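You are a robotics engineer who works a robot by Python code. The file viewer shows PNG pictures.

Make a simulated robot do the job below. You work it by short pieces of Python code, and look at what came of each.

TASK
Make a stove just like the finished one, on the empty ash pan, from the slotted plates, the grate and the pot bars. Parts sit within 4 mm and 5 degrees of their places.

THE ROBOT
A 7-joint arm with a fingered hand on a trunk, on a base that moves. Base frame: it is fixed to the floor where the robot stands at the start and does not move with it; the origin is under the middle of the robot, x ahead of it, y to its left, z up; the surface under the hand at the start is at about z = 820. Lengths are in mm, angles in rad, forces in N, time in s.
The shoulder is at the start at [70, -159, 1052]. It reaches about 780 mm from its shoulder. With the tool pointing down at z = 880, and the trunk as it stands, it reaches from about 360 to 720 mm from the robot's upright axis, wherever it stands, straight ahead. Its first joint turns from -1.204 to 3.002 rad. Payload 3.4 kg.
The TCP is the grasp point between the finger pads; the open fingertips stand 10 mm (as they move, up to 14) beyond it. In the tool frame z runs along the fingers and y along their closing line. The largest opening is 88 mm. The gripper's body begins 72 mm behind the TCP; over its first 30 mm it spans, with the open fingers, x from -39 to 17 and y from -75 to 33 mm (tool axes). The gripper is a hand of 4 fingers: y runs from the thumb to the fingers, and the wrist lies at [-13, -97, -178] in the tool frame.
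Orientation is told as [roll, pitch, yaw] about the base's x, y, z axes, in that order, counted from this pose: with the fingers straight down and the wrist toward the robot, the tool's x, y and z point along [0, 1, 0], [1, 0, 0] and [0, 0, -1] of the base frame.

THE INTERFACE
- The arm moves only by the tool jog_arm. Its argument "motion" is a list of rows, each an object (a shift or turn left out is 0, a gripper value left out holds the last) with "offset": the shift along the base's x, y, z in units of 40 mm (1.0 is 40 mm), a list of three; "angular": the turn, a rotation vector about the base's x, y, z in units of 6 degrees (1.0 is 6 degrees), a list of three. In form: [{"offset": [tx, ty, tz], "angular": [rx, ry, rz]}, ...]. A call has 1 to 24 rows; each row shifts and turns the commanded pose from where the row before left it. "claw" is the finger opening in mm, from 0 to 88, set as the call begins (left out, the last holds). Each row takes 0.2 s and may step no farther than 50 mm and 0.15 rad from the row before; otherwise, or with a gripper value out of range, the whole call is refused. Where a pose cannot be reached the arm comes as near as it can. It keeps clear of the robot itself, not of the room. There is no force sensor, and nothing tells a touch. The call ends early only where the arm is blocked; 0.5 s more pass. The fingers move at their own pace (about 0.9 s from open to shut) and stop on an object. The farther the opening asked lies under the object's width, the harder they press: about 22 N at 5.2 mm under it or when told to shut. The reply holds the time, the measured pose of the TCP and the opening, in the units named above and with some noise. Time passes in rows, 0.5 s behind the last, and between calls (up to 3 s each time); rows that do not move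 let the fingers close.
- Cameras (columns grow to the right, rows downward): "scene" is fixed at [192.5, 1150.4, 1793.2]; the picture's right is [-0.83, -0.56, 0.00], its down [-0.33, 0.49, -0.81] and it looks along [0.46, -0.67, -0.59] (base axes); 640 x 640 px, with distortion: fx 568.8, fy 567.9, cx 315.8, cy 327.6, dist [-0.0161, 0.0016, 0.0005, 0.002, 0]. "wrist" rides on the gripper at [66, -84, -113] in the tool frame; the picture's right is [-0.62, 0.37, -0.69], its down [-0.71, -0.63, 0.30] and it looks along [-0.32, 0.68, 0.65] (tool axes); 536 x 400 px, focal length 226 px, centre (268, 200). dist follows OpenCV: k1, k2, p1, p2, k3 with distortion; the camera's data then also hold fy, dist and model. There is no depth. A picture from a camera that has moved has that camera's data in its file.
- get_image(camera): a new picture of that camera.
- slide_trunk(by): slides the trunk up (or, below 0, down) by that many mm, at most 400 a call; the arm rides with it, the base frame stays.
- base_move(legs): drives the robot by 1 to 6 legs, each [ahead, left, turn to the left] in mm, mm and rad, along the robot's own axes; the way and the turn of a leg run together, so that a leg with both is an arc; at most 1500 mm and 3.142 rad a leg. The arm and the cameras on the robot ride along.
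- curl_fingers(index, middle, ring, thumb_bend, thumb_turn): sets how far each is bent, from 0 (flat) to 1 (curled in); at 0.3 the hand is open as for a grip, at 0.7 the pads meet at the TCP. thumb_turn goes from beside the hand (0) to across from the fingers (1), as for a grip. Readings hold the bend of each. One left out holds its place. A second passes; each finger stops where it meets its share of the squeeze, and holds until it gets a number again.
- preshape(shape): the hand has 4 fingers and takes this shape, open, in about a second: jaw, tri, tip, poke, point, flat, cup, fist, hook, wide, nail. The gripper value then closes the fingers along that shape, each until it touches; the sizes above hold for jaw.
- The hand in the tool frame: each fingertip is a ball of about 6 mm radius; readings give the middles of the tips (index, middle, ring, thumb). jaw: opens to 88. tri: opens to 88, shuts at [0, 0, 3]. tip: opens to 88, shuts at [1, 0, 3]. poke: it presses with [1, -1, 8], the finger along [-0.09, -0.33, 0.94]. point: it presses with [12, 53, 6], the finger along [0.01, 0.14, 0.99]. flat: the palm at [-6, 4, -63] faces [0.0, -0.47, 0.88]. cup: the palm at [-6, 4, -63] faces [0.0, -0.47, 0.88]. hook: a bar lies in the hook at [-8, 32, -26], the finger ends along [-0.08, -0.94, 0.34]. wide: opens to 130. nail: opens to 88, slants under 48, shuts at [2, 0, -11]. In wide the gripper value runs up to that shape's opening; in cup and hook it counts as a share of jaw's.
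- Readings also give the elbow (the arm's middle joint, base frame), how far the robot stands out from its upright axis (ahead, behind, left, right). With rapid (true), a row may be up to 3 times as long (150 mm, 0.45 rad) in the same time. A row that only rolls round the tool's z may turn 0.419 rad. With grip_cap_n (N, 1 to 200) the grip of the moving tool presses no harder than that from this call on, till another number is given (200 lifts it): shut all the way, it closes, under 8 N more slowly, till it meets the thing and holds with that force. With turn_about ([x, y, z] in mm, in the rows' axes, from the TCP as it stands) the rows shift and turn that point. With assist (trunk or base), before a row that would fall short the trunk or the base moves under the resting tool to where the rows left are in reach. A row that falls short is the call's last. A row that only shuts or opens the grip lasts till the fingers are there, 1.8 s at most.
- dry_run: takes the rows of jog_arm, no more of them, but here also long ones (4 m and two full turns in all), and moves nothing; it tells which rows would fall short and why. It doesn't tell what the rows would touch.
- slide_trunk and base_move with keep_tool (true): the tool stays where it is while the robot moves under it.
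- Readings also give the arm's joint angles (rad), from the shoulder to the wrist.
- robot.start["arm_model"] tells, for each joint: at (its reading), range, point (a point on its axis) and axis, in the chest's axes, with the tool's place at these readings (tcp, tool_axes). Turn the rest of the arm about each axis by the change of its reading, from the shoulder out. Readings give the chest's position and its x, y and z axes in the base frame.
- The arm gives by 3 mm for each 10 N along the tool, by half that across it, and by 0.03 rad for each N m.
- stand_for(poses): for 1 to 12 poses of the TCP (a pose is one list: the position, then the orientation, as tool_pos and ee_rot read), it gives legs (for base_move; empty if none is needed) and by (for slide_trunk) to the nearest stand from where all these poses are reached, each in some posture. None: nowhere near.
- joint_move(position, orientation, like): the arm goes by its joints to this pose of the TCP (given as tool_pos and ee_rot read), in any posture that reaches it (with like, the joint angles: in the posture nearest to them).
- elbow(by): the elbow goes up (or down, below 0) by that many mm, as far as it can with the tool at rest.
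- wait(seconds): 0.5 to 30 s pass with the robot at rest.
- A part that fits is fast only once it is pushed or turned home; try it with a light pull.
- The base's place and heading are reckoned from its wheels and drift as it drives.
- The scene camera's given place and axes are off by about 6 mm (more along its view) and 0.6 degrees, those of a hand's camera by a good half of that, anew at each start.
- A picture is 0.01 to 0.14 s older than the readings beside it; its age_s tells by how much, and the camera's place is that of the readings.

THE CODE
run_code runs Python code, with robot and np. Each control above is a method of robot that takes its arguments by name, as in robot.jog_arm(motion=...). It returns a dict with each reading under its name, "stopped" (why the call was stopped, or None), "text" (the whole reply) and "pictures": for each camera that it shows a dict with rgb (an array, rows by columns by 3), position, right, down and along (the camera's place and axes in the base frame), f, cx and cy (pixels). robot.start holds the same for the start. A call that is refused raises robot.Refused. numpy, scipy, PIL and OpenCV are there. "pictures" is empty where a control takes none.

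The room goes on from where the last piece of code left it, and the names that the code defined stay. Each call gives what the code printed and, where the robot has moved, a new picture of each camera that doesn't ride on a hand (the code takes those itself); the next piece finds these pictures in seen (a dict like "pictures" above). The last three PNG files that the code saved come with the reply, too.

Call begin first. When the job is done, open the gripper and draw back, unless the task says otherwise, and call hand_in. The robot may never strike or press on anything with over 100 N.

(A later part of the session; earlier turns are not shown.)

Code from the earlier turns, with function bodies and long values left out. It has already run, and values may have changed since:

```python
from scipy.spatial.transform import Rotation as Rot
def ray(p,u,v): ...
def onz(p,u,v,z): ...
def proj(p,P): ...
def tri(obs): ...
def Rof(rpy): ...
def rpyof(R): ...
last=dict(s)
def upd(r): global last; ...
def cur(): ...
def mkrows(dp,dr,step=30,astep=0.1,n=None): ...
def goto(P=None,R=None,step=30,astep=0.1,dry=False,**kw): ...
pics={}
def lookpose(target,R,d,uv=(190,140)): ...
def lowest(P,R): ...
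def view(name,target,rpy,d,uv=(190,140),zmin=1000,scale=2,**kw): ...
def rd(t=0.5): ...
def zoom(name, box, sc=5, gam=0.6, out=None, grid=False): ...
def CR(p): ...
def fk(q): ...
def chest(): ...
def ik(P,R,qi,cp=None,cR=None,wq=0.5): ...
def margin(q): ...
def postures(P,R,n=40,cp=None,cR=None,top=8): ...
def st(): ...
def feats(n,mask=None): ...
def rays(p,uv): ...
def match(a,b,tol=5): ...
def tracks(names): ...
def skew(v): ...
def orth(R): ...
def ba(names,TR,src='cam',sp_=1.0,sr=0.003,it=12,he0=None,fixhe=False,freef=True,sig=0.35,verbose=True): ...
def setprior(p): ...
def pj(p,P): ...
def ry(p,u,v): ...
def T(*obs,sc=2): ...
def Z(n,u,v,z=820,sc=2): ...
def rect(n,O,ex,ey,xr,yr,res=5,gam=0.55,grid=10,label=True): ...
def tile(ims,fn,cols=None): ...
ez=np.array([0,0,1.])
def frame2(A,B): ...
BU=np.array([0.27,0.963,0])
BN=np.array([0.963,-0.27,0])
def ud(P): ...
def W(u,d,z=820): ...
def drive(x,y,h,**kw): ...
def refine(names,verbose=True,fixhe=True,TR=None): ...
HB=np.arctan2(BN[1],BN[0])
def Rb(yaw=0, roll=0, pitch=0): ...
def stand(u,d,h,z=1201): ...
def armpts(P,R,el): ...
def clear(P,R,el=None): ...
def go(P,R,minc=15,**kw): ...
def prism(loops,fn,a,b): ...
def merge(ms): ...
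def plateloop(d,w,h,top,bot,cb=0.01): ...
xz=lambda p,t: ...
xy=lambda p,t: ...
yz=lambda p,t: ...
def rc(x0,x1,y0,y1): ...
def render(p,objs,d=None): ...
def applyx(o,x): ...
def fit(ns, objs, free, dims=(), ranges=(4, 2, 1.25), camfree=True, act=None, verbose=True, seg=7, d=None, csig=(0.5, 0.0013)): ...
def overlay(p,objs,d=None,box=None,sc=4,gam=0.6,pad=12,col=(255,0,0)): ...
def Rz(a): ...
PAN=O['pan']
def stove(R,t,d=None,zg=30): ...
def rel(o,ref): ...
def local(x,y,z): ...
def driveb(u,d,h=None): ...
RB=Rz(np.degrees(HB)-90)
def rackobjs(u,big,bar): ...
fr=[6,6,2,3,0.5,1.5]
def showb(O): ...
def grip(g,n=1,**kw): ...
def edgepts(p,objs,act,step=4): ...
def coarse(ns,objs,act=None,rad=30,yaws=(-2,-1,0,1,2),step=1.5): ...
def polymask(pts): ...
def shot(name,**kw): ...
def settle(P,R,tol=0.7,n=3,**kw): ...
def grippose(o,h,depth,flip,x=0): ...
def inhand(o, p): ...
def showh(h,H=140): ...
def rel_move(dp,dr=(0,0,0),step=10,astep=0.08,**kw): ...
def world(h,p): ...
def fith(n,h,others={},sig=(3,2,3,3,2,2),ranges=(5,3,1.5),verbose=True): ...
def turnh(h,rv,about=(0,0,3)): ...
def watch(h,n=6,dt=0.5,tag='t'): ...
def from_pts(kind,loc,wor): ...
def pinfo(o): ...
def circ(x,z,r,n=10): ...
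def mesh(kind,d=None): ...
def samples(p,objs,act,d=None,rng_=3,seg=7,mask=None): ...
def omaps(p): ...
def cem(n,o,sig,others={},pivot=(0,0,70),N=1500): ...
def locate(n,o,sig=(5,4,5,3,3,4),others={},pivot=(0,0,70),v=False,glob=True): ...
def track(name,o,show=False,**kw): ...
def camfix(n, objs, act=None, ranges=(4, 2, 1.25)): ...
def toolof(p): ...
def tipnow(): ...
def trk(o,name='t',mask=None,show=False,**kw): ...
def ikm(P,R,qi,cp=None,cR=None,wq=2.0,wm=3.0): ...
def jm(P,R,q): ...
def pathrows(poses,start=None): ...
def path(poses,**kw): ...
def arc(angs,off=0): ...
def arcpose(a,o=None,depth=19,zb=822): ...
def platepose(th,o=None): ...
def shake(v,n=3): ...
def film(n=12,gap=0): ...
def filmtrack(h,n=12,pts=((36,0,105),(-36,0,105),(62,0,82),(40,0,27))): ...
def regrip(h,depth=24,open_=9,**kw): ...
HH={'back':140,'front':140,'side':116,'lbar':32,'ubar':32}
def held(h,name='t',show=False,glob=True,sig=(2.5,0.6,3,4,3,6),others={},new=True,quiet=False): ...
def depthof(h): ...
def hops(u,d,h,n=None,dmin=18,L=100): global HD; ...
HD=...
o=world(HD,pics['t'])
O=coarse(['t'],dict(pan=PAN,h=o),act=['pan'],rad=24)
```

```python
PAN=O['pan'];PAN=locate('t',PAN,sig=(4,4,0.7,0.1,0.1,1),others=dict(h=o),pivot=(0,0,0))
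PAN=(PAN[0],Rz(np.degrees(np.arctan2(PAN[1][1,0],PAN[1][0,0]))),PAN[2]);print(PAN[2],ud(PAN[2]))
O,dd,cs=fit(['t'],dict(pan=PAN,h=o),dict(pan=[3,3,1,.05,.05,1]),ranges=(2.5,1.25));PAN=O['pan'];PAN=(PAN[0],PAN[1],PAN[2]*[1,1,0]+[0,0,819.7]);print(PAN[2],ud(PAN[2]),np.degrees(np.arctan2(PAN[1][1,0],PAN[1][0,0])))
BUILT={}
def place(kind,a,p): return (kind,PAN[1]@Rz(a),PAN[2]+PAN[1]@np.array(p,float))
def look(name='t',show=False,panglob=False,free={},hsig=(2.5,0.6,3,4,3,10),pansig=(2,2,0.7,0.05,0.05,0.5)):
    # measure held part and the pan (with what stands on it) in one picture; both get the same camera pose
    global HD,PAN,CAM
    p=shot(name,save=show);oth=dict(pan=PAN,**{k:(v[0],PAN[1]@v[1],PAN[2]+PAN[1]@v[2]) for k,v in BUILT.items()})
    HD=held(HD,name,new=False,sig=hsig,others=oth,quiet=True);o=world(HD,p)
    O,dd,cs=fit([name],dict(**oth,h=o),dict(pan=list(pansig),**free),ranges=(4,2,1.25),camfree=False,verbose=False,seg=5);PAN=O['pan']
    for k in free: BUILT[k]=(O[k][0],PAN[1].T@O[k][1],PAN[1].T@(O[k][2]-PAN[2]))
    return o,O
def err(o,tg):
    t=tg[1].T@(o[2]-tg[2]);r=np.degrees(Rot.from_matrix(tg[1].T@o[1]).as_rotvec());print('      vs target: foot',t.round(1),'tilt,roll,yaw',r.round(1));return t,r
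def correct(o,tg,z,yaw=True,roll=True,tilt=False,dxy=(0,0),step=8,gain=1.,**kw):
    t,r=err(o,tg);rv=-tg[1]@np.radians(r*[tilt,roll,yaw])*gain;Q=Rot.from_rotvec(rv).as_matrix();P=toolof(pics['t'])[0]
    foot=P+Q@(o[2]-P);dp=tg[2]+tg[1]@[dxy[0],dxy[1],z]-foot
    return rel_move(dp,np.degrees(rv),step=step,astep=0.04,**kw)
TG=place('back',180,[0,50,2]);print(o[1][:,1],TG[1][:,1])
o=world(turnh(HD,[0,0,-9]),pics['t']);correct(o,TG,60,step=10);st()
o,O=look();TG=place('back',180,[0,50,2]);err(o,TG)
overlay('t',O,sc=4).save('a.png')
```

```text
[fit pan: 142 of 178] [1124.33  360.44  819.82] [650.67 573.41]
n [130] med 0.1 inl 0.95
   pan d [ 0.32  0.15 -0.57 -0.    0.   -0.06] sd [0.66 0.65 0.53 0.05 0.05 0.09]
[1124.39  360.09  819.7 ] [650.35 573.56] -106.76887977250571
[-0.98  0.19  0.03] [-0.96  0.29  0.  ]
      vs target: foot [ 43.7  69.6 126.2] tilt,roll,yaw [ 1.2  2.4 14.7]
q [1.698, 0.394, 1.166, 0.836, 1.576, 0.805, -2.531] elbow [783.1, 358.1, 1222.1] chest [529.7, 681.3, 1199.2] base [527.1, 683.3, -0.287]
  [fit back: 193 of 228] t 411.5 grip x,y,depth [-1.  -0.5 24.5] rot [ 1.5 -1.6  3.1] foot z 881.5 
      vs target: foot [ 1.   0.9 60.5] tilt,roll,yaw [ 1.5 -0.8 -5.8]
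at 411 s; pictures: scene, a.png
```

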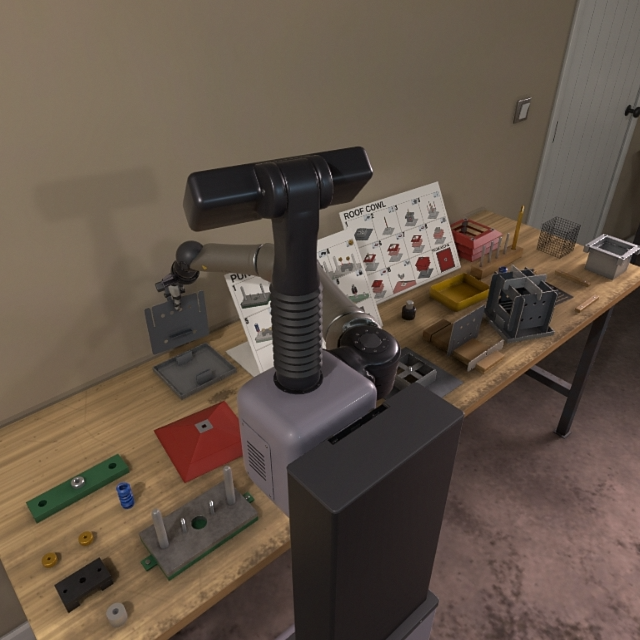

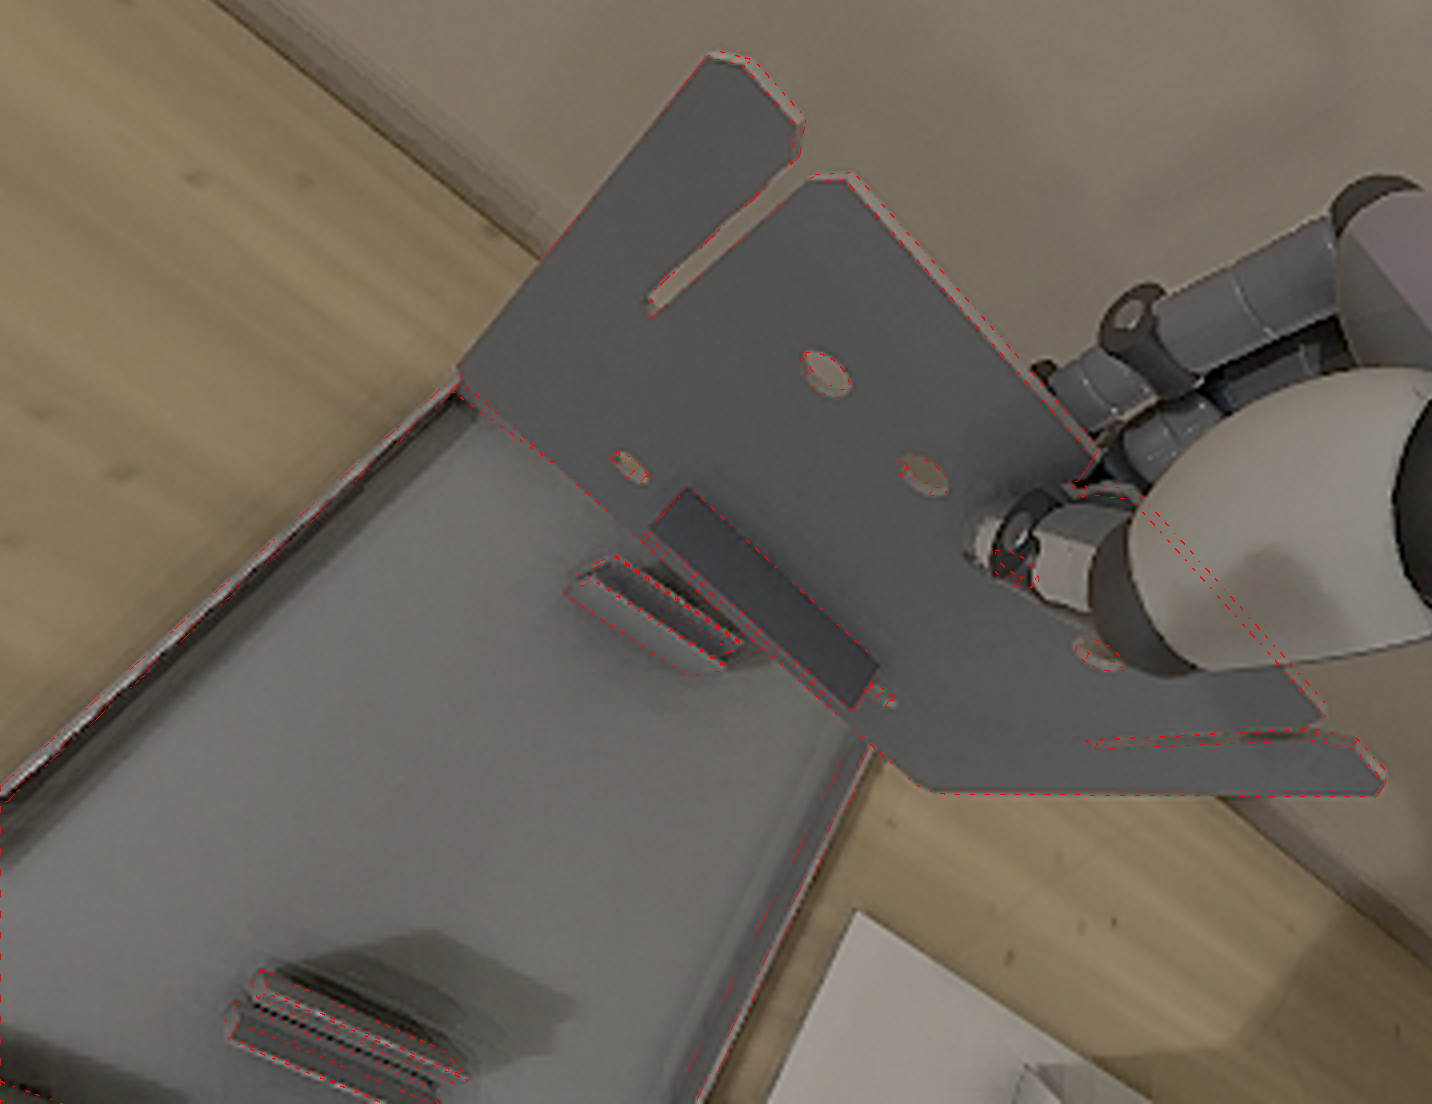

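```python
def servo(tgf,z,tol=(1.5,0.9),ytol=2.0,n=5,o=None,**kw):
    for i in range(n):
        if o is None: o,O=look(**kw)
        t,r=err(o,tgf())
        if abs(t[0])<tol[0] and abs(t[1])<tol[1] and abs(r[2])<ytol and abs(t[2]-z)<3 and abs(r[1])<1.5: return True,o
        correct(o,tgf(),z);o=None
    return False,None
tgf=lambda: place('back',180,[0,50,2])
ok,o=servo(tgf,33,o=o);print(ok)
if ok:
    t,r=err(o,tgf());rel_move(tgf()[1]@[-t[0]*0.5,-t[1]*0.5,-15],step=4)
    o,O=look();err(o,tgf());overlay('t',O,sc=3).save('a.png')
```

```text
vs target: foot [ 1.   0.9 60.5] tilt,roll,yaw [ 1.5 -0.8 -5.8]
      vs target: foot [ 1.   0.9 60.5] tilt,roll,yaw [ 1.5 -0.8 -5.8]
  [fit back: 146 of 179] t 413.4 grip x,y,depth [-0.4 -0.3 23.8] rot [  4.3  -2.2 -13.9] foot z 853.7 
      vs target: foot [-3.1  3.9 32.3] tilt,roll,yaw [ 3.8  0.4 17. ]
      vs target: foot [-3.1  3.9 32.3] tilt,roll,yaw [ 3.8  0.4 17. ]
  [fit back: 186 of 211] t 415.9 grip x,y,depth [-1.9 -0.8 23.3] rot [ 1.6 -3.  -0.9] foot z 854.0 
      vs target: foot [-0.6 -4.6 33.3] tilt,roll,yaw [  1.8   0.8 -12.8]
      vs target: foot [-0.6 -4.6 33.3] tilt,roll,yaw [  1.8   0.8 -12.8]
  [fit back: 152 of 181] t 418.1 grip x,y,depth [-1.6 -0.2 22.8] rot [ 1.6 -1.1 -9. ] foot z 852.6 
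      vs target: foot [ 3.2 -0.2 31.6] tilt,roll,yaw [ 1.3 -1.5  8. ]
      vs target: foot [ 3.2 -0.2 31.6] tilt,roll,yaw [ 1.3 -1.5  8. ]
  [fit back: 153 of 182] t 420.1 grip x,y,depth [-0.9 -0.4 22.9] rot [ 2.7 -0.1 -9.7] foot z 853.3 
      vs target: foot [ 1.7  2.5 32.2] tilt,roll,yaw [ 2.5 -1.3  0.4]
      vs target: foot [ 1.7  2.5 32.2] tilt,roll,yaw [ 2.5 -1.3  0.4]
False
at 421 s; pictures: scene
```

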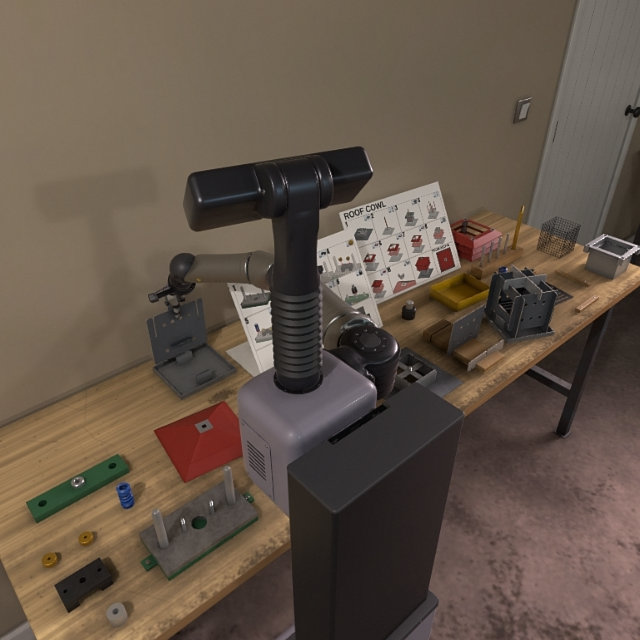

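```python
o,O=look();t,r=err(o,tgf())
if abs(r[2])>5 or abs(t[1])>2:
    correct(o,tgf(),31,step=20)
    rel_move([0,0,-7],step=4)
else:
    correct(o,tgf(),31,step=20);rel_move([0,0,-9],step=5)
o,O=look();err(o,tgf());overlay('t',O,sc=3).save('a.png')
```

```text
[fit back: 164 of 191] t 421.5 grip x,y,depth [-1.  -0.  22.3] rot [ 2.1 -0.5 -6.1] foot z 853.8 
      vs target: foot [ 0.2 -0.3 32.7] tilt,roll,yaw [ 1.9  0.4 -3.1]
      vs target: foot [ 0.2 -0.3 32.7] tilt,roll,yaw [ 1.9  0.4 -3.1]
  [fit back: 173 of 195] t 423.8 grip x,y,depth [-1.  -0.2 23. ] rot [ 2.2 -1.2 -5.8] foot z 844.2 
      vs target: foot [-0.9  0.  22.1] tilt,roll,yaw [ 1.8  0.7 -0.8]
at 424 s; pictures: scene, a.png
```

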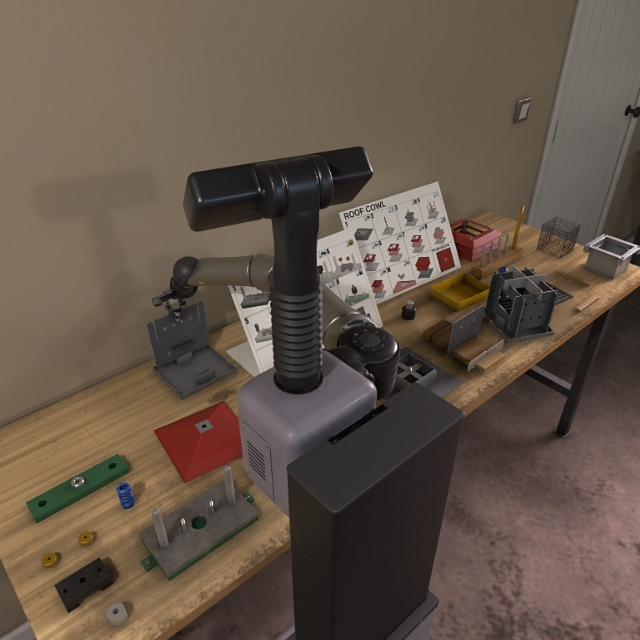

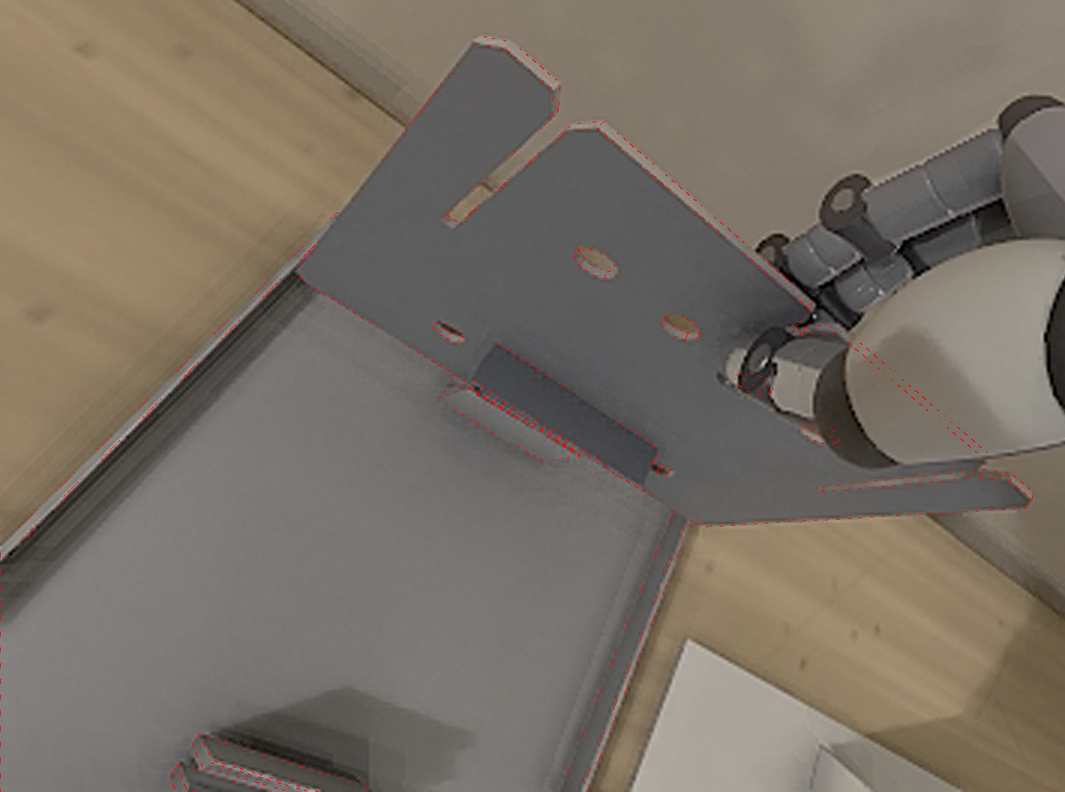

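```python
def topover(o,tg,dz,H=116,gain=0.9,**kw):
    e=tg[1].T@(o[2]+o[1][:,2]*H-tg[2]);print('      top off',e[:2]);return rel_move(tg[1]@[-e[0]*gain,-e[1]*gain,dz],step=3,**kw)
P0=PAN
topover(o,tgf(),-8);o,O=look();t,r=err(o,tgf())
topover(o,tgf(),-min(t[2]-3,12));o,O=look();t,r=err(o,tgf());print(rel(PAN,P0))
```

```text
top off [ 0.54 -3.59]
  [fit back: 156 of 189] t 425.4 grip x,y,depth [-1.7 -0.9 22.8] rot [ 1.1  0.5 -6.5] foot z 833.8 
      vs target: foot [ 2.   0.4 11.4] tilt,roll,yaw [ 0.7 -0.9 -0.1]
      top off [ 0.22 -0.93]
  [fit back: 150 of 186] t 427.0 grip x,y,depth [-1.  -0.5 22.2] rot [ 1.3  0.8 -6.6] foot z 828.6 
      vs target: foot [1.5 0.4 6.6] tilt,roll,yaw [ 0.7 -1.3  0.2]
(array([-0.71, -0.38, -0.07]), array([ 0.  ,  0.01, -0.1 ]))
at 427 s; pictures: scene
```

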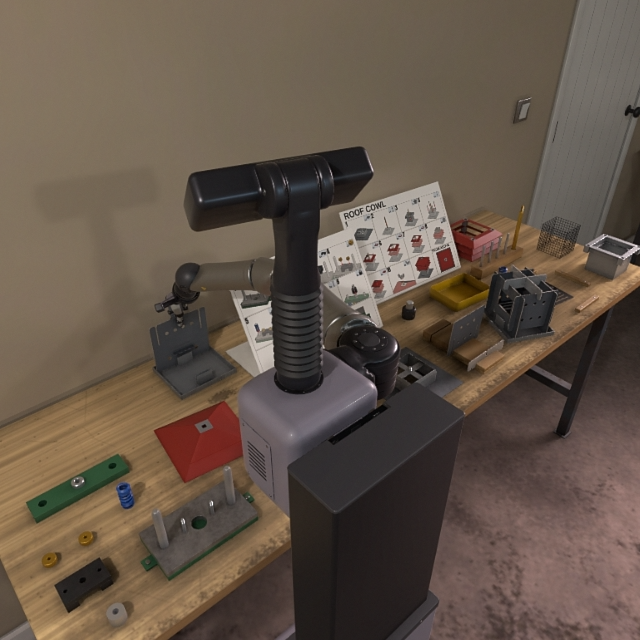

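```python
z0=cur()[0][2];rel_move(tgf()[1]@[-1.0,0,-5],step=2);o,O=look();t,r=err(o,tgf());print(cur()[0][2]-z0,rel(PAN,P0))
overlay('t',O,sc=3).save('a.png')
```

```text
[fit back: 146 of 188] t 428.6 grip x,y,depth [-0.7  0.5 22.8] rot [ 0.8  2.7 -6.8] foot z 825.4 
      vs target: foot [2.1 0.4 4.3] tilt,roll,yaw [ 0.1 -3.   0.1]
-3.400000000000091 (array([-0.91,  0.21, -1.02]), array([0.  , 0.01, 0.29]))
at 429 s; pictures: scene, a.png
```

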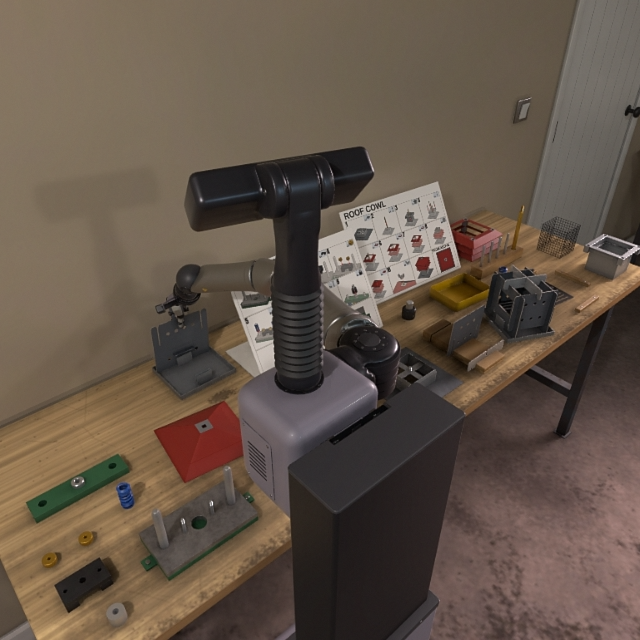

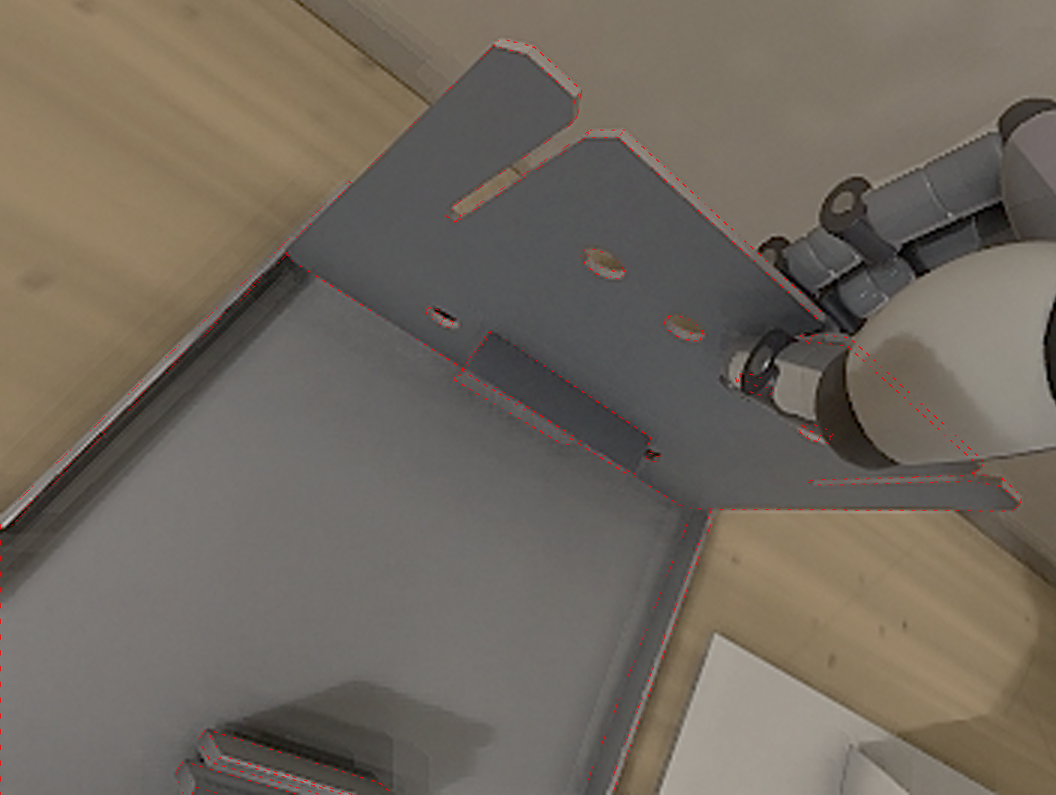

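```python
rel_move([0,0,10],step=4);o,O=look();t,r=err(o,tgf())
correct(o,tgf(),13,yaw=False,dxy=(-0.4,t[1]),step=3);o,O=look();t,r=err(o,tgf())
```

```text
[fit back: 155 of 188] t 430.1 grip x,y,depth [-1.3  0.  22.6] rot [ 0.6  0.3 -6. ] foot z 830.9 
      vs target: foot [-1.2  0.   9.5] tilt,roll,yaw [ 0.2 -0.7 -0.3]
      vs target: foot [-1.2  0.   9.5] tilt,roll,yaw [ 0.2 -0.7 -0.3]
  [fit back: 158 of 195] t 431.6 grip x,y,depth [-0.7  0.  21.6] rot [ 0.6  0.6 -6.1] foot z 834.5 
      vs target: foot [-0.9  0.1 13.1] tilt,roll,yaw [ 0.3 -0.2 -0.5]
at 432 s; pictures: scene
```

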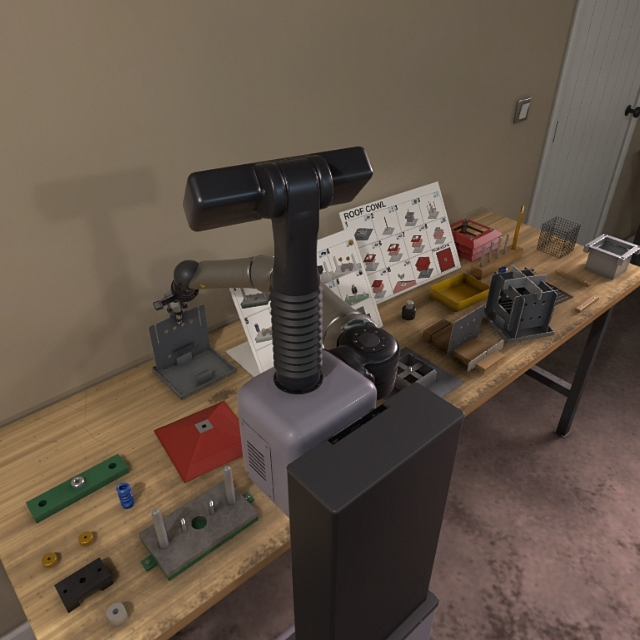

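```python
rel_move(tgf()[1]@[0.3,0,-7],step=2);o,O=look();t,r=err(o,tgf())
if abs(r[1])<1.2: rel_move(tgf()[1]@[-t[0]*0.5,0,-t[2]-0.5],step=2);o,O=look();t,r=err(o,tgf())
```

```text
[fit back: 148 of 190] t 433.6 grip x,y,depth [-1.3 -0.6 22.2] rot [ 0.7  1.1 -7.4] foot z 828.9 
      vs target: foot [0.9 0.2 6.7] tilt,roll,yaw [ 0.4 -0.7  0.7]
  [fit back: 151 of 178] t 435.2 grip x,y,depth [-1.1 -0.6 21.8] rot [ 1.1  0.2 -6.4] foot z 821.2 
      vs target: foot [-0.5  0.3 -0.6] tilt,roll,yaw [ 0.8  0.2 -0.3]
at 435 s; pictures: scene
```

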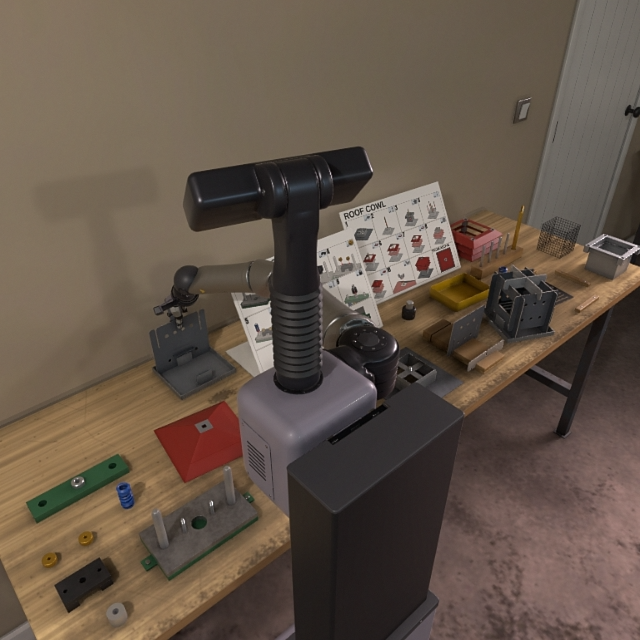

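```python
grip(22);rel_move([0,0,45],step=8);rel_move(-BN*50+ez*10,step=15)
BUILT['back']=('back',Rz(180),np.array([0,50,2.]))
def assembly(): return dict(pan=PAN,**{k:(v[0],PAN[1]@v[1],PAN[2]+PAN[1]@v[2]) for k,v in BUILT.items()})
def survey(ns,free,extra={},ranges=(4,2,1.25),pansig=(2,2,0.4,0.05,0.05,0.5)):
    global PAN
    O,dd,cs=fit(ns,dict(assembly(),**extra),dict(pan=list(pansig),**free),act=list(assembly()),ranges=ranges,seg=6,verbose=False);PAN=O['pan']
    for k in free: BUILT[k]=(O[k][0],PAN[1].T@O[k][1],PAN[1].T@(O[k][2]-PAN[2]))
    print('pan',PAN[2],ud(PAN[2]),np.degrees(np.arctan2(PAN[1][1,0],PAN[1][0,0])).round(2))
    for k,v in BUILT.items(): print('  ',k,'foot',v[2].round(1),'top',(v[2]+v[1][:,2]*HH.get(v[0],0)).round(1),'rpy',Rot.from_matrix(v[1]).as_euler('xyz',degrees=True).round(1))
    return O,cs
shot('c1',save=False);rel_move(-BN*40+BU*20,step=15);shot('c2',save=False)
O,cs=survey(['c1','c2'],dict(back=[1,0.7,0.7,2,0.5,1]))
overlay(cs[1],O,sc=3).save('a.png')
```

```text
gap 21.6 bend [0.6, 0.61, 0.96, 0.6, 1.0] tips [[7.7, 16.3, 3.2], [-7.5, 16.3, 3.1], [-21.0, -6.2, -46.6], [-0.2, -18.5, 2.0]]
pan [1125.07  360.48  819.37] [650.91 574.11] -106.52
   back foot [-0.1 49.7  2.3] top [ -0.3  49.7 142.3] rpy [ -0.    0.1 179.6]
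at 442 s; pictures: scene, a.png
```

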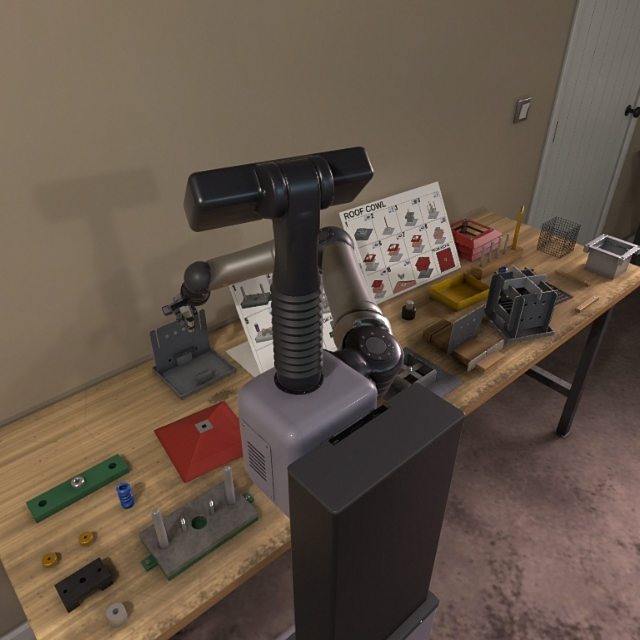

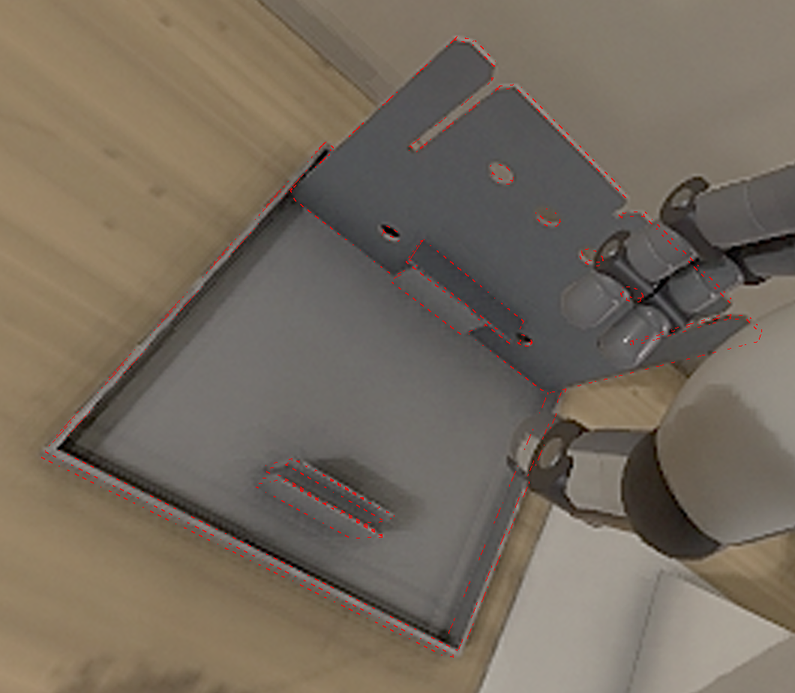

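```python
grip(40,grip_cap_n=200)
go(W(690,450,1060),Rb(0));driveb(770,-190)
def rackoff(): pass
LR=dict(big=('front',RB,W(481,238,827)),side=('side',RB,W(481,158,826)),bar=('ubar',RB,W(481,86,823)))
LR0,dd,cs=fit(['l1','l2','l3'],LR,dict(big=fr,side=fr,bar=fr),ranges=(6,4,2.5,1.5),verbose=False);showb(LR0)
go(W(500,250,1040),Rb(0));st();shot('l4',save=False)
go(W(480,215,1010),Rb(0));st();shot('l5',save=False)
LR=coarse(['l4','l5'],LR0,act=['big','side'],rad=24)
LR,dd,cs=fit(['l4','l5'],LR,dict(big=[3,3,1,1.5,.3,1],side=[3,3,1,1.5,.3,1]),ranges=(4,2.5,1.25));showb(LR)
tile([overlay(c,LR,sc=2.5) for c in cs],'a.png')
```

```text
gap 39.4 bend [0.52, 0.52, 0.95, 0.53, 1.0] tips [[8.3, 25.8, 3.3], [-7.8, 25.6, 2.4], [-21.0, -6.2, -46.6], [0.0, -26.7, 2.2]]
at [1016.6  432.8 1061.1] [ -0.11  -0.06 -15.3 ] err [-0.19 -1.07 -1.1 ] [ 0.13  0.02 -0.36] gap 39.6
   clear {'card': 105, 'wall': 178, 'bench': 231} q [2.133, 0.78, 1.021, 1.916, 1.276, 1.019, -1.92]
q [2.131, 0.778, 1.019, 1.915, 1.274, 1.018, -1.916] elbow [575.6, 283.4, 1301.0] chest [421.9, 680.5, 1199.2] base [417.1, 681.0, -0.283]
tool [911.1, 431.2, 1063.0] [  0.    -0.23 -15.58]
big [481.14 235.92] 827.3 [-1.15  0.07 -0.04]
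side [480.97 160.7 ] 827.3 [ 2.27 -0.01 -0.11]
bar [480.59  85.14] 826.8 [-0.8   0.12 -0.02]
at [ 771.5  302.5 1039.5] [  0.    -0.11 -15.58] err [1.01 0.26 0.5 ] [ 0.03  0.11 -0.08] gap 39.6
   clear {'card': 201, 'wall': 379, 'bench': 209} q [2.358, 1.567, 0.85, 2.244, 1.187, 1.122, -2.391]
q [2.358, 1.567, 0.85, 2.244, 1.187, 1.122, -2.391] elbow [393.0, 231.7, 1200.3] chest [422.1, 680.2, 1199.2] base [417.0, 681.0, -0.283]
at [ 732.3  295.9 1008.2] [  0.     0.29 -15.58] err [ 1.1  -2.95  1.8 ] [-0.08 -0.28 -0.08] gap 39.6
   clear {'card': 218, 'wall': 414, 'bench': 178} q [2.321, 1.787, 0.841, 2.337, 1.101, 1.154, -2.496]
q [2.321, 1.787, 0.841, 2.337, 1.101, 1.154, -2.496] elbow [348.6, 249.5, 1161.5] chest [421.9, 680.4, 1199.2] base [417.0, 681.0, -0.283]
coarse [ 4.5 -4.5  0. ] -1 score 468.0 next 307.0
n [171, 183] med 0.14 inl 0.91
   big d [ 0.9   0.24 -0.42  0.12 -0.08 -0.16] sd [0.48 0.46 0.44 0.07 0.1  0.08]
   side d [ 0.33  0.43 -0.41  0.16  0.09 -0.05] sd [0.54 0.46 0.67 0.07 0.26 0.07]
big [476.46 241.68] 826.9 [-1.03 -0.01 -1.2 ]
side [478.18 166.7 ] 826.9 [ 2.43  0.08 -1.16]
bar [479.44  90.7 ] 826.8 [-0.8   0.12 -1.02]
at 450 s; pictures: scene, a.png
```

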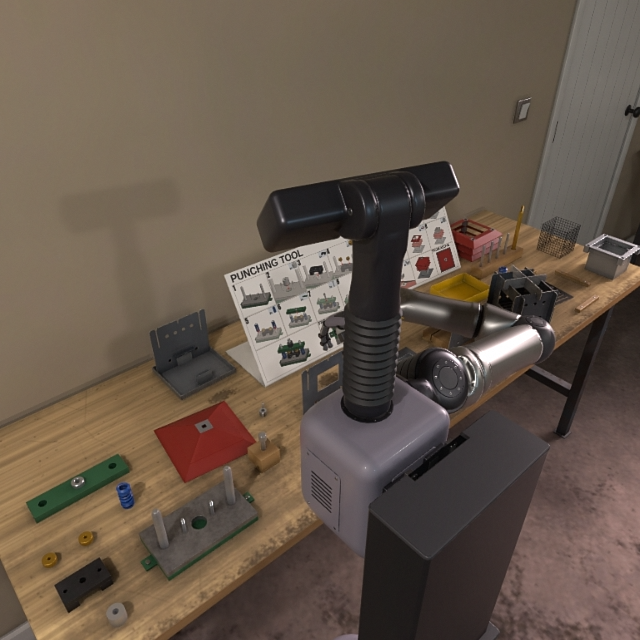

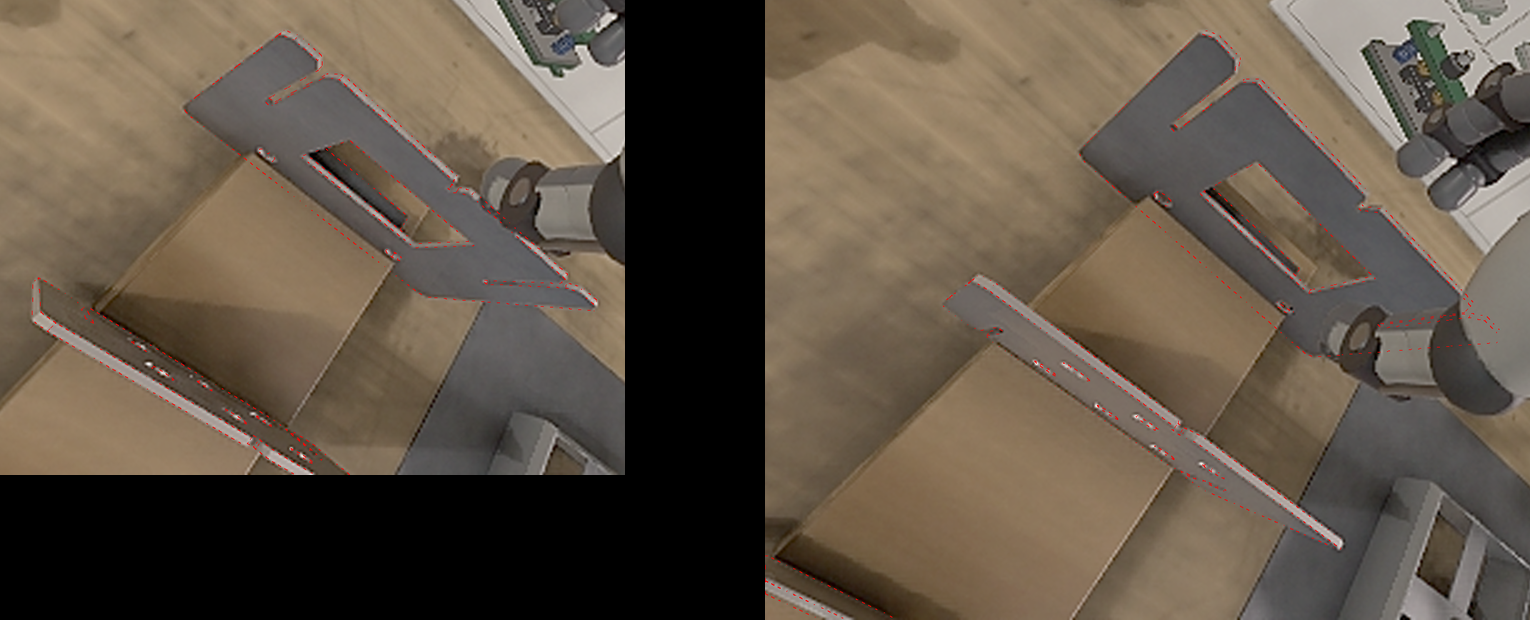

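```python
def approach(o,depth,flip=False,hover=40,gap=30,others={},x=0):
    global HD
    H=HH[o[0]];Pg,Rg=grippose(o,H,depth,flip,x);grip(gap)
    go(Pg-Rg[:,2]*(depth+hover*0.5+10),Rg,step=15);goto(Pg-Rg[:,2]*4,Rg,step=8)
    p=shot('t',save=False);o2=locate('t',o,glob=False,others=others);h=inhand(o2,p);g=h[2]+h[1]@[x,0,H-depth];print('grip point in tool',g)
    rel_move(cur()[1]@(g+[0,0.6,0]),step=4);p=shot('t',save=False);o2=locate('t',o2,glob=False,others=others);HD=inhand(o2,p);print('grip point in tool',HD[2]+HD[1]@[x,0,H-depth]);return o2
o=approach(LR['big'],23,others=dict(s=LR['side']))
grip(10);grip(0.6);HD=held(HD,sig=(1,.6,1,2,1,2))
rel_move([0,0,8],step=3);HD=held(HD,sig=(1,.6,4,2,1,2));rd(3);HD=held(HD,sig=(1,.6,4,2,1,2))
```

```text
gap 27.9 bend [0.57, 0.57, 0.95, 0.58, 1.0] tips [[8.2, 20.7, 4.4], [-7.0, 21.3, 3.4], [-21.0, -6.2, -46.6], [0.3, -20.8, 1.3]]
at [760.7 280.4 996.9] [ -0.23   0.92 -17.07] err [ 0.16  1.01 -0.03] [0.24 0.04 0.21] gap 28.7
   clear {'card': 184, 'wall': 383, 'bench': 167} q [2.307, 1.635, 0.775, 2.211, 1.1, 1.049, -2.423]
at [762.4 283.5 947.8] [ -0.11   1.15 -16.96] err [-2.38 -1.85  0.08] [ 0.06 -0.14  0.1 ] gap 28.7
  [fit front: 161 of 181] grip point in tool [-2.05 -0.95  3.17]
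  [fit front: 159 of 181] grip point in tool [-0.17 -0.39 -0.4 ]
gap 9.8 bend [0.7, 0.7, 0.97, 0.65, 1.0] tips [[7.0, 7.3, 2.1], [-7.6, 7.5, 1.2], [-21.5, -6.1, -48.5], [0.9, -4.6, 0.5]]
gap 3.6 bend [0.71, 0.71, 0.99, 0.69, 1.0] tips [[7.3, 4.4, 2.1], [-11.9, 5.0, 1.4], [-20.7, -6.3, -52.4], [0.8, -4.5, 0.9]]
  [fit front: 168 of 191] t 459.8 grip x,y,depth [-0.4 -0.1 25.3] rot [ 0.4 -0.2 -0.2] foot z 827.0 [ 9.1  4.   2.4 -8.8  4.9  1.9  1.2 -3.9  1.4]
  [fit front: 174 of 201] t 461.4 grip x,y,depth [-0.1 -0.4 24.1] rot [ 1.1  1.3 -0.2] foot z 834.4 [ 4.8  4.7  1.4 -7.   4.7  2.5  0.  -4.1  1.2]
  [fit front: 171 of 201] t 464.9 grip x,y,depth [ 0.3  0.3 23.8] rot [ 0.9  1.2 -0.1] foot z 834.2 [ 7.6  4.9  1.8 -9.1  4.9  1.4  0.5 -3.6  1.2]
at 465 s; pictures: scene
```

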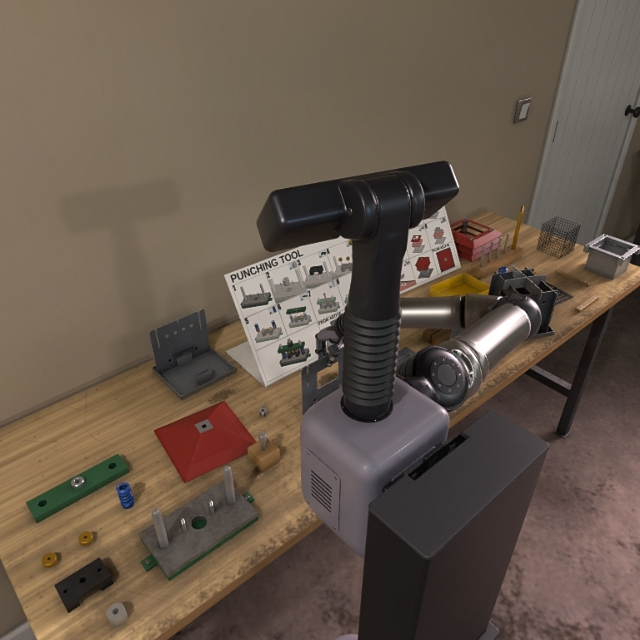

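```python
rel_move([0,0,-8.5],step=3)
def chatter(n=10):
    A=[]
    for i in range(n): rd(0.5);A.append(np.array(last['fingertips'])[[0,1,3]].ravel())
    A=np.array(A);print('   changes',int((np.abs(np.diff(A,axis=0)).max(1)>0).sum()),'of',n-1,'mean',A.mean(0).round(1),'ptp',np.ptp(A,axis=0).round(1),'gap',last['finger_gap'],last['bend'])
for cap in(4,7,10):
    grip(18);print('cap',cap);grip(0,grip_cap_n=cap);chatter()
grip(18,grip_cap_n=200)
for b in(0.68,0.69,0.70):
    upd(robot.curl_fingers(index=b,middle=b,thumb_bend=b));print('curl',b);chatter(8)
```

```text
gap 18.8 bend [0.62, 0.62, 0.95, 0.61, 1.0] tips [[7.3, 14.8, 2.8], [-6.9, 14.7, 2.8], [-21.0, -6.0, -47.4], [0.8, -15.6, 1.7]]
cap 4
gap 0.2 bend [0.69, 0.71, 0.96, 0.69, 1.0] tips [[6.5, 1.9, 3.1], [-7.3, 3.2, 3.2], [-20.9, -5.7, -48.2], [0.6, -7.5, 2.9]]
   changes 1 of 9 mean [ 7.6  2.   3.7 -7.4  2.7  3.8  0.  -8.8  3. ] ptp [0.5 0.5 1.  0.3 2.1 0.7 0.8 1.9 0.2] gap 0.2 [0.69, 0.71, 1.0, 0.69, 1.0]
gap 15.7 bend [0.61, 0.62, 0.95, 0.63, 1.0] tips [[6.1, 15.0, 4.1], [-7.4, 14.8, 3.7], [-21.5, -6.2, -47.4], [-0.6, -16.3, 3.3]]
cap 7
gap 0.0 bend [0.7, 0.71, 0.97, 0.69, 1.0] tips [[8.1, 4.0, 3.8], [-7.1, 4.8, 2.9], [-20.6, -5.7, -49.1], [-0.3, -6.9, 2.7]]
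   changes 3 of 9 mean [ 7.   3.2  3.4 -8.   3.9  2.3 -0.1 -7.1  2.8] ptp [0.  0.  0.  1.  0.6 0.6 0.6 0.4 0.3] gap 0.0 [0.68, 0.71, 1.0, 0.7, 1.0]
gap 17.5 bend [0.61, 0.62, 0.97, 0.62, 1.0] tips [[6.3, 14.8, 3.3], [-8.2, 15.3, 2.6], [-21.0, -6.8, -48.7], [-0.6, -15.6, 3.2]]
cap 10
gap 0.2 bend [0.7, 0.7, 0.97, 0.7, 1.0] tips [[6.6, 5.9, 3.1], [-6.6, 6.7, 2.7], [-20.8, -6.8, -49.2], [0.1, -3.4, 1.9]]
   changes 1 of 9 mean [ 7.2  5.9  3.8 -6.6  6.7  2.7  0.1 -3.4  1.9] ptp [0.  0.1 1.4 0.  0.  0.  0.  0.  0. ] gap 0.2 [0.7, 0.7, 1.0, 0.7, 1.0]
gap 15.8 bend [0.62, 0.62, 0.96, 0.63, 1.0] tips [[7.1, 14.2, 3.8], [-7.2, 14.2, 3.6], [-20.5, -6.2, -47.2], [0.0, -15.5, 2.9]]
curl 0.68
   changes 0 of 7 mean [ 4.4  9.7  3.9 -8.6  7.6  2.4  1.1 -9.   3.4] ptp [0. 0. 0. 0. 0. 0. 0. 0. 0.] gap 3.8 [0.67, 0.68, 0.95, 0.68, 1.0]
curl 0.69
   changes 0 of 7 mean [ 5.1  6.8  3.8 -8.9  7.1  3.   1.  -8.6  3.1] ptp [0. 0. 0. 0. 0. 0. 0. 0. 0.] gap 0.3 [0.69, 0.69, 0.95, 0.69, 1.0]
curl 0.7
   changes 1 of 7 mean [ 5.2  6.4  3.2 -9.1  4.6  2.4 -1.2 -8.   3. ] ptp [0.1 1.3 0.6 0.1 1.8 0.8 0.  0.  0. ] gap 0.0 [0.7, 0.7, 0.95, 0.7, 1.0]
at 506 s; pictures: scene
```

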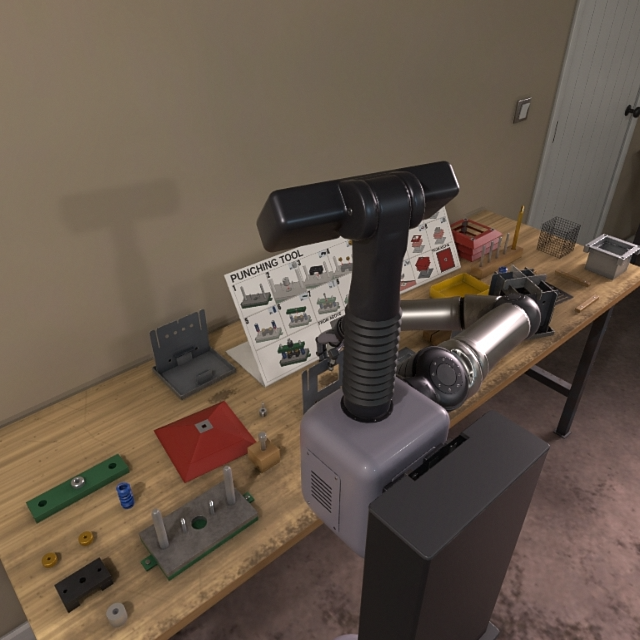

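```python
grip(20);print(last['shape'])
if last['shape']!='tri': upd(robot.preshape(shape='tri'));grip(20)
p=shot('t',save=False);o=locate('t',LR['big'],glob=False);HD=inhand(o,p);g=HD[2]+HD[1]@[0,0,140-23];print(g)
rel_move(cur()[1]@(g+[0,1.0,0]),step=3);HD=(HD[0],HD[1],HD[2]-g)
grip(0,grip_cap_n=7);rd(1);HD=held(HD,sig=(1,.6,2,2,1,2))
rel_move([0,0,20],step=4)
for i in range(6): HD=held(HD,sig=(2,.6,3,3,2,8));rd(1.5)
```

```text
gap 18.1 bend [0.61, 0.61, 0.95, 0.62, 1.0] tips [[7.3, 16.4, 4.2], [-7.2, 16.2, 2.7], [-20.4, -5.7, -45.6], [0.0, -16.8, 3.1]]
tri
  [fit front: 150 of 175] [ 0.51  0.82 -1.15]
gap 0.1 bend [0.69, 0.71, 0.96, 0.7, 1.0] tips [[6.8, 3.1, 4.3], [-7.1, 5.1, 2.1], [-20.4, -6.0, -46.5], [-0.4, -6.0, 3.3]]
  [fit front: 169 of 198] t 510.8 grip x,y,depth [ 0.3  0.1 26.5] rot [ 0.8 -0.3 -0.1] foot z 827.5 [ 6.8  3.1  4.3 -7.1  5.1  2.1 -0.4 -6.   3.3]
  [fit front: 174 of 190] t 512.9 grip x,y,depth [ 0.9 -0.1 17.7] rot [ 1.   0.2 -0.4] foot z 839.2 [ 6.8  3.1  4.3 -7.   4.9  2.7 -0.4 -6.   3.3]
  [fit front: 172 of 186] t 514.9 grip x,y,depth [ 0.7 -0.2 17.6] rot [ 1.   0.3 -0.4] foot z 839.0 [ 6.8  3.1  4.3 -7.   4.9  2.7 -0.4 -6.   3.3]
  [fit front: 172 of 190] t 516.9 grip x,y,depth [ 0.7 -0.2 17.6] rot [ 1.   0.3 -0.4] foot z 839.0 [ 6.8  3.1  4.3 -7.   4.9  2.7 -0.4 -6.   3.3]
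  [fit front: 175 of 195] t 518.9 grip x,y,depth [ 0.7 -0.2 17.6] rot [ 1.   0.3 -0.4] foot z 839.0 [ 6.8  3.1  4.3 -7.   4.9  2.7 -0.4 -6.   3.3]
  [fit front: 170 of 192] t 520.9 grip x,y,depth [ 1.  -0.1 17.5] rot [ 1.1  0.3 -0.3] foot z 838.9 [ 6.8  3.1  4.3 -7.7  5.7  2.8 -0.4 -6.   3.3]
  [fit front: 175 of 190] t 522.9 grip x,y,depth [ 0.6  0.2 17. ] rot [ 1.   0.3 -0.3] foot z 838.9 [ 6.8  3.1  4.3 -7.7  5.7  2.8  0.1 -5.6  2.1]
at 524 s; pictures: scene
```

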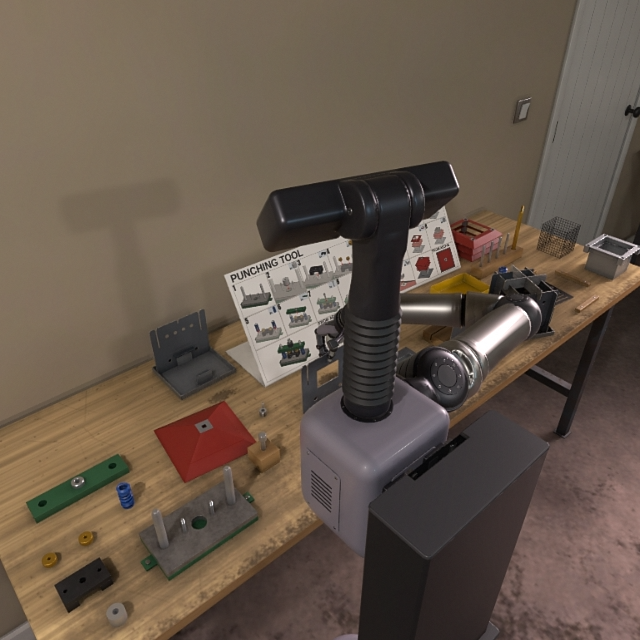

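```python
def reseat_grip(o0,depth,cap,H=140):
    global HD
    o=world(HD,pics['t']);rel_move([0,0,o0[2][2]-o[2][2]],step=3);grip(20)
    p=shot('t',save=False);o=locate('t',o0,glob=False);HD=inhand(o,p);g=HD[2]+HD[1]@[0,0,H-depth];print(g)
    rel_move(cur()[1]@(g+[0,1.0,0]),step=3);HD=(HD[0],HD[1],HD[2]-g)
    grip(0,grip_cap_n=cap);rd(1);HD=held(HD,sig=(1,.6,2,2,1,2))
reseat_grip(LR['big'],23,11)
rel_move([0,0,21],step=3)
for i in range(6): HD=held(HD,sig=(2,.6,3,3,2,8));rd(1.5)
```

```text
gap 17.5 bend [0.6, 0.61, 0.96, 0.63, 1.0] tips [[8.1, 15.6, 4.6], [-7.0, 16.5, 3.3], [-20.9, -5.8, -46.7], [0.2, -16.9, 3.0]]
  [fit front: 129 of 178] [ 0.96 -1.48 11.02]
gap 0.0 bend [0.7, 0.7, 0.99, 0.7, 1.0] tips [[7.1, 5.5, 4.3], [-6.3, 4.7, 2.6], [-20.4, -6.3, -51.2], [0.5, -4.5, 1.9]]
  [fit front: 171 of 197] t 532.4 grip x,y,depth [ 1.2  0.6 27.7] rot [ 0.8 -0.3 -0.1] foot z 827.5 [ 7.1  5.5  4.3 -6.3  4.7  2.6  0.5 -4.5  1.9]
  [fit front: 183 of 204] t 534.7 grip x,y,depth [ 1.1  0.4 27.1] rot [ 0.5 -1.  -0.5] foot z 847.4 [ 7.1  5.5  4.3 -6.3  4.7  2.6  0.5 -4.5  1.9]
  [fit front: 179 of 201] t 536.7 grip x,y,depth [ 1.2  0.2 27.2] rot [ 0.6 -1.  -0.5] foot z 847.5 [ 7.1  5.5  4.3 -7.4  4.6  2.8  0.5 -4.5  1.9]
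  [fit front: 185 of 203] t 538.7 grip x,y,depth [ 1.6  0.  27.5] rot [ 0.6 -1.1 -0.6] foot z 847.6 [ 8.3  4.9  4.2 -6.7  5.2  3.5 -0.6 -5.2  2. ]
  [fit front: 183 of 206] t 540.8 grip x,y,depth [ 1.5  0.  27.2] rot [ 0.6 -1.2 -0.5] foot z 847.3 [ 8.3  4.9  4.2 -6.7  5.2  3.5  0.4 -4.9  2. ]
  [fit front: 184 of 203] t 542.8 grip x,y,depth [ 1.5  0.1 27.3] rot [ 0.6 -1.3 -0.5] foot z 847.4 [ 8.3  4.9  4.2 -6.7  5.2  3.5  0.4 -4.9  2. ]
  [fit front: 184 of 206] t 544.8 grip x,y,depth [ 1.5  0.  27.3] rot [ 0.6 -1.3 -0.5] foot z 847.3 [ 8.3  4.9  4.2 -6.7  5.2  3.5  0.4 -4.9  2. ]
at 546 s; pictures: scene
```

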